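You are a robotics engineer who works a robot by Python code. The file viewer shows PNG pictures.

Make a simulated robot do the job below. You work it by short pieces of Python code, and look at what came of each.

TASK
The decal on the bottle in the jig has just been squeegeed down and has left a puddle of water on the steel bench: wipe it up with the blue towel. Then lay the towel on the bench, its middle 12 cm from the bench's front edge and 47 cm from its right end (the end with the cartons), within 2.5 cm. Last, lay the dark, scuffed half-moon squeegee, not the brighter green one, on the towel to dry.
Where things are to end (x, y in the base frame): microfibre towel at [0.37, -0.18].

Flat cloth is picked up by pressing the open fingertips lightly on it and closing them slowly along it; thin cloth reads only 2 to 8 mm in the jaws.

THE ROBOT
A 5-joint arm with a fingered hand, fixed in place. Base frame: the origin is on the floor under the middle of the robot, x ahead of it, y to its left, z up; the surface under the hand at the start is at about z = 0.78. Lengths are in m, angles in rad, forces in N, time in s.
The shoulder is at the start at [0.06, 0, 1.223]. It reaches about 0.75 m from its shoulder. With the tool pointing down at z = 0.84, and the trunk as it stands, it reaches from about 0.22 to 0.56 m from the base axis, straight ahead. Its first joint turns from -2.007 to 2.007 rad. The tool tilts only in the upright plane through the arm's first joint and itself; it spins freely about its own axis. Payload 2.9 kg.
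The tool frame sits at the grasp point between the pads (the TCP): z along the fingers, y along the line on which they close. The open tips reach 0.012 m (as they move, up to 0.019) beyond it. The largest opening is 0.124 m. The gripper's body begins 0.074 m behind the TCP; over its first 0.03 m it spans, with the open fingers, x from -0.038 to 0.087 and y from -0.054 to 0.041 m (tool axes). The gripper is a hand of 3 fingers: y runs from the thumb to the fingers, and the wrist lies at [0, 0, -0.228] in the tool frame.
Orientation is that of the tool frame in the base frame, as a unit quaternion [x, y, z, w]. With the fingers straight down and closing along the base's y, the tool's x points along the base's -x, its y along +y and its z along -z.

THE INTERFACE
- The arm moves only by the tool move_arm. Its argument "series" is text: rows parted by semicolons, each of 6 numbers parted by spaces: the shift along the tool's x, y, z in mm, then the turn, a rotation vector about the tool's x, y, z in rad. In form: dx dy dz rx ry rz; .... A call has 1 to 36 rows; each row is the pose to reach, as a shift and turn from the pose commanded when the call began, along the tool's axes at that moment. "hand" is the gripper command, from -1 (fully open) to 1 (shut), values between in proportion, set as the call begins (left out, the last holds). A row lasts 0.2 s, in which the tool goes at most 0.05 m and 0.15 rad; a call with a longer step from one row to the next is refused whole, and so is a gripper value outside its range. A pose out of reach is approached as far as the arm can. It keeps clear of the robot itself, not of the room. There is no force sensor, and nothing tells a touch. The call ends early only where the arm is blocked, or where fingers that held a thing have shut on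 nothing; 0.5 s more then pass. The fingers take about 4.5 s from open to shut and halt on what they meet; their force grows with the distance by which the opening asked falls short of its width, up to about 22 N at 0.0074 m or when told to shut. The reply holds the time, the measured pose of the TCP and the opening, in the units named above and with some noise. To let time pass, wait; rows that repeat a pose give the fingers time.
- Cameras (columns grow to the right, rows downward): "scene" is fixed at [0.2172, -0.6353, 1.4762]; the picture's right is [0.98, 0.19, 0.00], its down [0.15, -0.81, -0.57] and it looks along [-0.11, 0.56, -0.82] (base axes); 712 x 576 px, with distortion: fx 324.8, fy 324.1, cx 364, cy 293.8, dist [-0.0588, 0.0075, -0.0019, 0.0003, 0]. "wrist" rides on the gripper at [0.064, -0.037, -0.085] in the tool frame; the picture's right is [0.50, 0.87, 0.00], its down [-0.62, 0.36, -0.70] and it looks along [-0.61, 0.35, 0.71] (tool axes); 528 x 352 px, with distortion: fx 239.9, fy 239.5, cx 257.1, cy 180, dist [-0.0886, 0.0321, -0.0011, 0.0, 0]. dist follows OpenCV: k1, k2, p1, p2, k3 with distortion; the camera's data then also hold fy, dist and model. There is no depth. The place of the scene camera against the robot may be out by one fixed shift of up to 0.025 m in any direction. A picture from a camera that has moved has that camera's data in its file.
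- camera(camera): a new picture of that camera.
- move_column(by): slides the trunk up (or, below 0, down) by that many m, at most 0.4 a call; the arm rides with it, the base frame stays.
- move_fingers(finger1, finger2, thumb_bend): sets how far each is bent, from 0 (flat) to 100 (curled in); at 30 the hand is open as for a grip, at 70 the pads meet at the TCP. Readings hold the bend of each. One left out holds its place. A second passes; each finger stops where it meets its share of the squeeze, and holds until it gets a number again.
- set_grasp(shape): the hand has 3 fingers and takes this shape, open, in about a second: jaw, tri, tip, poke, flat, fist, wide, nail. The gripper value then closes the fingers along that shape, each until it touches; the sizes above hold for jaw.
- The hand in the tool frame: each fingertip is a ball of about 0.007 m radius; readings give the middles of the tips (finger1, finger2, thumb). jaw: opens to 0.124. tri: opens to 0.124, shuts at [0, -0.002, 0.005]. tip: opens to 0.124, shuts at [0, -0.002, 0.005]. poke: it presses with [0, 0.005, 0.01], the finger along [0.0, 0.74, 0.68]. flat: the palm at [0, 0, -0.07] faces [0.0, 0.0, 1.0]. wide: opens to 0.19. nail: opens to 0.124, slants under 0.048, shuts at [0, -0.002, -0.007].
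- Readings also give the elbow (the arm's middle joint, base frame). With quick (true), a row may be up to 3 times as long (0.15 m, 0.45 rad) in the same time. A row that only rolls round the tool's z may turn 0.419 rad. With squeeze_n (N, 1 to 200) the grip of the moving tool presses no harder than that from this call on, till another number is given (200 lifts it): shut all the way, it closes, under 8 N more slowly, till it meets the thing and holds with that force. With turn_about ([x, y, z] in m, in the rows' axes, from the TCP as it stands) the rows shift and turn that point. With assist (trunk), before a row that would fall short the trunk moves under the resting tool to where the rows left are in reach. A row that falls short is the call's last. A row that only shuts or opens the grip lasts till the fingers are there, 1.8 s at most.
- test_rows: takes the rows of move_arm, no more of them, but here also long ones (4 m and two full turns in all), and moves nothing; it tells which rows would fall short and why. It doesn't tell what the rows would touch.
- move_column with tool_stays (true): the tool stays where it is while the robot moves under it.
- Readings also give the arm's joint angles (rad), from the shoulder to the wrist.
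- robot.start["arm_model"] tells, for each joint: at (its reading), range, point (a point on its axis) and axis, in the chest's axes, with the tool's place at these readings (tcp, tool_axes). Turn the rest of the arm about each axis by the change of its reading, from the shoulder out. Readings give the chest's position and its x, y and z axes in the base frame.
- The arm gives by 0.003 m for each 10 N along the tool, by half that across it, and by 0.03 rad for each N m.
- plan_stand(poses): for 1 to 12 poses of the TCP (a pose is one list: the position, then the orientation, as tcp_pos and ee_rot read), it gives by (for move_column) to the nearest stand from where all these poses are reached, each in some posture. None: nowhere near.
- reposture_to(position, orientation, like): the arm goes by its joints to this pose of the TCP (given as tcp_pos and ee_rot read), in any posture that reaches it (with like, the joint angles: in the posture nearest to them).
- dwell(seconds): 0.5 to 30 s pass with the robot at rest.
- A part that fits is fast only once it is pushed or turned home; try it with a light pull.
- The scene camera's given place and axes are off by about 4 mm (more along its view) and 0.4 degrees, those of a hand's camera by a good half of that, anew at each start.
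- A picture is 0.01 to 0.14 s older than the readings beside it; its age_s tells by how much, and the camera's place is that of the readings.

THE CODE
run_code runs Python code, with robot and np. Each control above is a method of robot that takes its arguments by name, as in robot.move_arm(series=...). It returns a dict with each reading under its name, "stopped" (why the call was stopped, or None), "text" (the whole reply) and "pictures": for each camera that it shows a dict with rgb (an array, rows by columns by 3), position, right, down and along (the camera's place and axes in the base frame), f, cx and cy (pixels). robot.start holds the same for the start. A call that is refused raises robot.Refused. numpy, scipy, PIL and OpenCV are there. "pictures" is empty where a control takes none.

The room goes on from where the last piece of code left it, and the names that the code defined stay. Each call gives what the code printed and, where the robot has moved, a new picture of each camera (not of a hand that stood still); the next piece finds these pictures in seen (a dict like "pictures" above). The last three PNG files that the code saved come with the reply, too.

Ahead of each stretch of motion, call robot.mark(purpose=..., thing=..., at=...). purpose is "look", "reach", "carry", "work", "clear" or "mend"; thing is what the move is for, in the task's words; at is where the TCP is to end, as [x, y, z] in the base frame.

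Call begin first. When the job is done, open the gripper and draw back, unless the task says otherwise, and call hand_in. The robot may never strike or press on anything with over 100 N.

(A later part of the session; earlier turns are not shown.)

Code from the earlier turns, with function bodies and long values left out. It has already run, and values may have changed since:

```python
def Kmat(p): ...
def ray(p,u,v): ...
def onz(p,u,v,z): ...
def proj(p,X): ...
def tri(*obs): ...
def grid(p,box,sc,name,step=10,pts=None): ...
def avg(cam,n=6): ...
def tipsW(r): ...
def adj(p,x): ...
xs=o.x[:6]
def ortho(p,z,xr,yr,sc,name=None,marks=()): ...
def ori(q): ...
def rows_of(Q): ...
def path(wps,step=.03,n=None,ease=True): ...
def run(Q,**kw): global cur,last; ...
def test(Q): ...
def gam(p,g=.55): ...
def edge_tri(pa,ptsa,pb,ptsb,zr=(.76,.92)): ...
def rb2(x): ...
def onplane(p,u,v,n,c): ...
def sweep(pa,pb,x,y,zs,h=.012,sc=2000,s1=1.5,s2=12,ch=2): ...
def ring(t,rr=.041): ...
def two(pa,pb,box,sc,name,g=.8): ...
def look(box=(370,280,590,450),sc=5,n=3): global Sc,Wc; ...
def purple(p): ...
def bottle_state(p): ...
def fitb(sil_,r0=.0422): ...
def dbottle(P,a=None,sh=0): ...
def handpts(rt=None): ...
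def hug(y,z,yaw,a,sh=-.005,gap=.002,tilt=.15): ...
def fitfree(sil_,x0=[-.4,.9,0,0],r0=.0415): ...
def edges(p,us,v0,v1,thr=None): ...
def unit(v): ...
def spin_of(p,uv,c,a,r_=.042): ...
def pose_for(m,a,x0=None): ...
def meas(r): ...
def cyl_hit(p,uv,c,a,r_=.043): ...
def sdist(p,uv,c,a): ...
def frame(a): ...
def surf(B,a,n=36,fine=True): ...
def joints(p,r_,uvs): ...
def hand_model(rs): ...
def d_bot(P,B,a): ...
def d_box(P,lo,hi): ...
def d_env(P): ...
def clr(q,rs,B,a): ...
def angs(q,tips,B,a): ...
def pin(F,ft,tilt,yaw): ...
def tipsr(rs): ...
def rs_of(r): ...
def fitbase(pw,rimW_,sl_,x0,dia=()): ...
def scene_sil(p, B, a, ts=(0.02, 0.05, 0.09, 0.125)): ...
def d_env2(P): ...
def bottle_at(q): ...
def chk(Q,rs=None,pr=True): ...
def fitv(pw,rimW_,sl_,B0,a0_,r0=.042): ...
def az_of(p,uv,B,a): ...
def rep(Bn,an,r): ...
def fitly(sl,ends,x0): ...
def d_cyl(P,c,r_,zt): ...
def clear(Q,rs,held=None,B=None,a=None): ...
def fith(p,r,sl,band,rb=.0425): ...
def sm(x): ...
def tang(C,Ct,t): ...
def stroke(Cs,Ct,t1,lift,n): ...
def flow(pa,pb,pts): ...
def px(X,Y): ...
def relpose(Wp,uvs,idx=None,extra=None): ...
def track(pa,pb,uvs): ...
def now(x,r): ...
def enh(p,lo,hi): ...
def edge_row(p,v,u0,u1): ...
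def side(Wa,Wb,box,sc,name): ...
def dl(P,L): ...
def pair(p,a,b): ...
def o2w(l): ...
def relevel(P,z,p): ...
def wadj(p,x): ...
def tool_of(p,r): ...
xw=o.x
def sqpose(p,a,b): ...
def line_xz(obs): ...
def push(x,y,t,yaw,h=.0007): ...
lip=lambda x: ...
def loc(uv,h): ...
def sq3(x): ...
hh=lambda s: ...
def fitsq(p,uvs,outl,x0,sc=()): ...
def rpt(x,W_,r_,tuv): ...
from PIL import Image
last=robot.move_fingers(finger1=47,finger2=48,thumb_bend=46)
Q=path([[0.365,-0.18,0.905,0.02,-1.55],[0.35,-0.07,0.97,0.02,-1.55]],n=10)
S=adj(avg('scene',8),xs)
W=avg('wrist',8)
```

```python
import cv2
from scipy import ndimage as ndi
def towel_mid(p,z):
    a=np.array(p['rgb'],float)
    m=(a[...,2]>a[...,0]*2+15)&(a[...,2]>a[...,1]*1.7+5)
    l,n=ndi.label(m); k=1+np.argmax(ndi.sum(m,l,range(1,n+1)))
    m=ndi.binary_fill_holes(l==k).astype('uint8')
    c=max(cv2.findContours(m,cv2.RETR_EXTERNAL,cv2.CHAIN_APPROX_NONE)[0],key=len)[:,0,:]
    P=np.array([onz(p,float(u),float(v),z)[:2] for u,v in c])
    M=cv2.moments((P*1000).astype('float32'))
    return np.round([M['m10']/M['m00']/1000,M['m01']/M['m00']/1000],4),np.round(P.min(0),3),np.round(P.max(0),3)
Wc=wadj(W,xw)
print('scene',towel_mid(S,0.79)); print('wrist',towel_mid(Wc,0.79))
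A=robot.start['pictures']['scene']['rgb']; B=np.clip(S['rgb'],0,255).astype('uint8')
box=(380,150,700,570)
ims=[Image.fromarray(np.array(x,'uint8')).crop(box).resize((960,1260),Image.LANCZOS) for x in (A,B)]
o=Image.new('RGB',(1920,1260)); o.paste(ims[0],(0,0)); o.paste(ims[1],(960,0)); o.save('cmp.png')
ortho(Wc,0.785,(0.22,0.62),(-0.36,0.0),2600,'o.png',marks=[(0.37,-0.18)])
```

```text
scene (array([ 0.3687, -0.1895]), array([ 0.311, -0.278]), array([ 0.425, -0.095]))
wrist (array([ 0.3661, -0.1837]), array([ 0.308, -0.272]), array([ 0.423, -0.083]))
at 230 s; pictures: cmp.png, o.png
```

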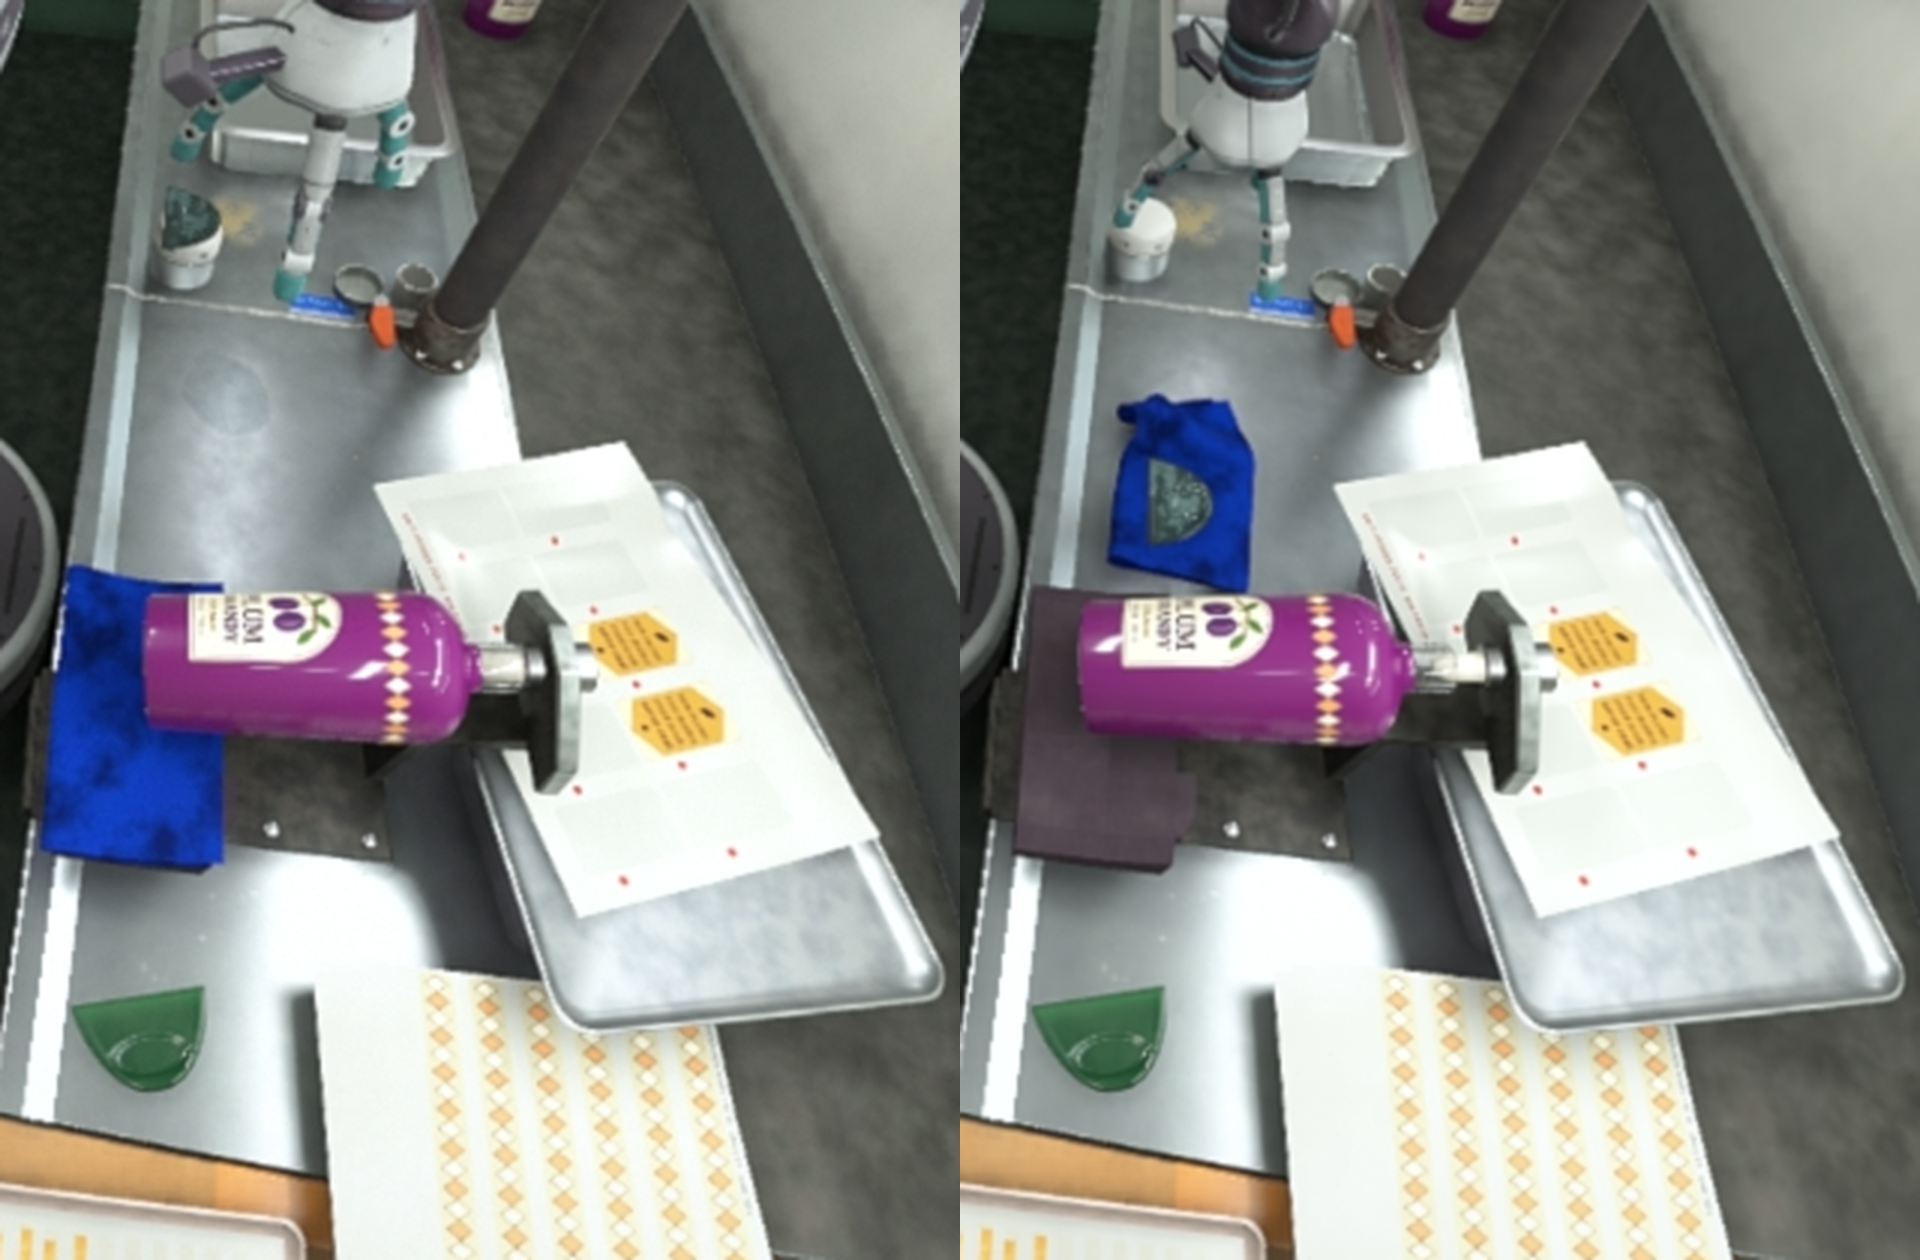

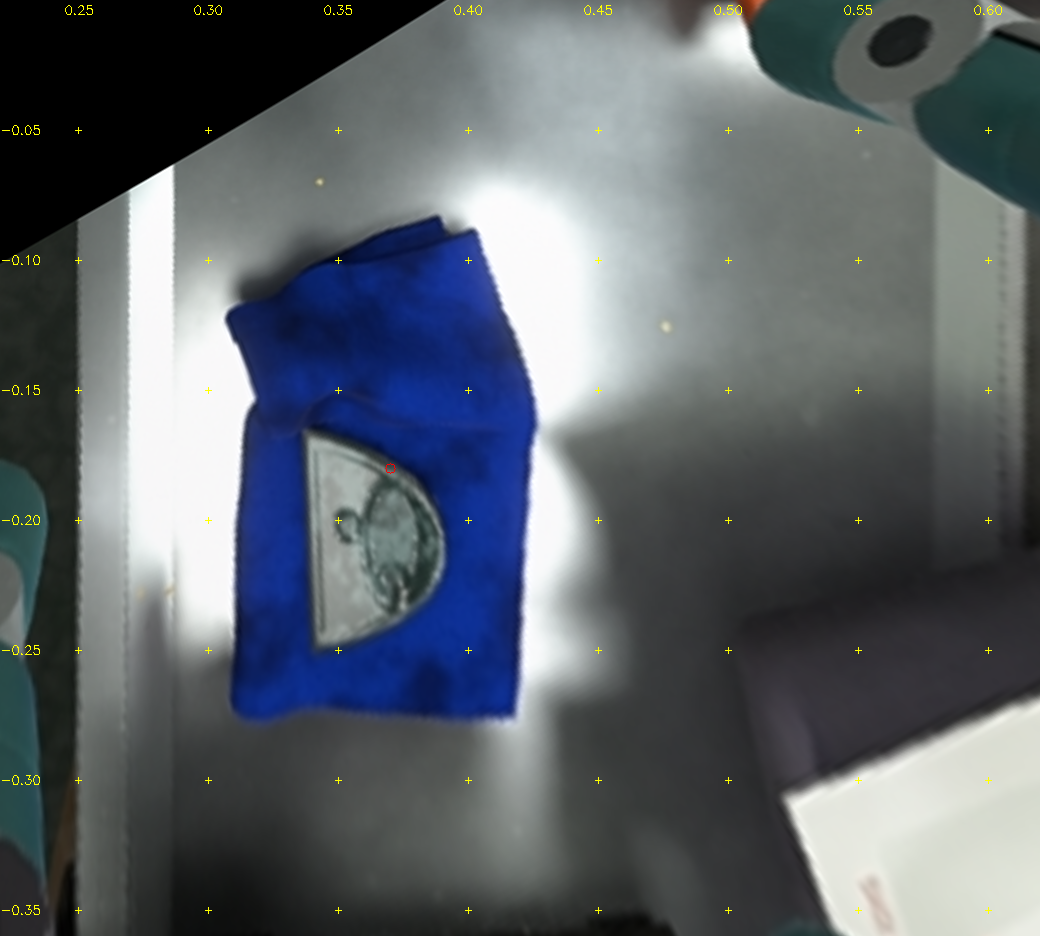

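Request:
hand_in()

```text
Handed in.
```

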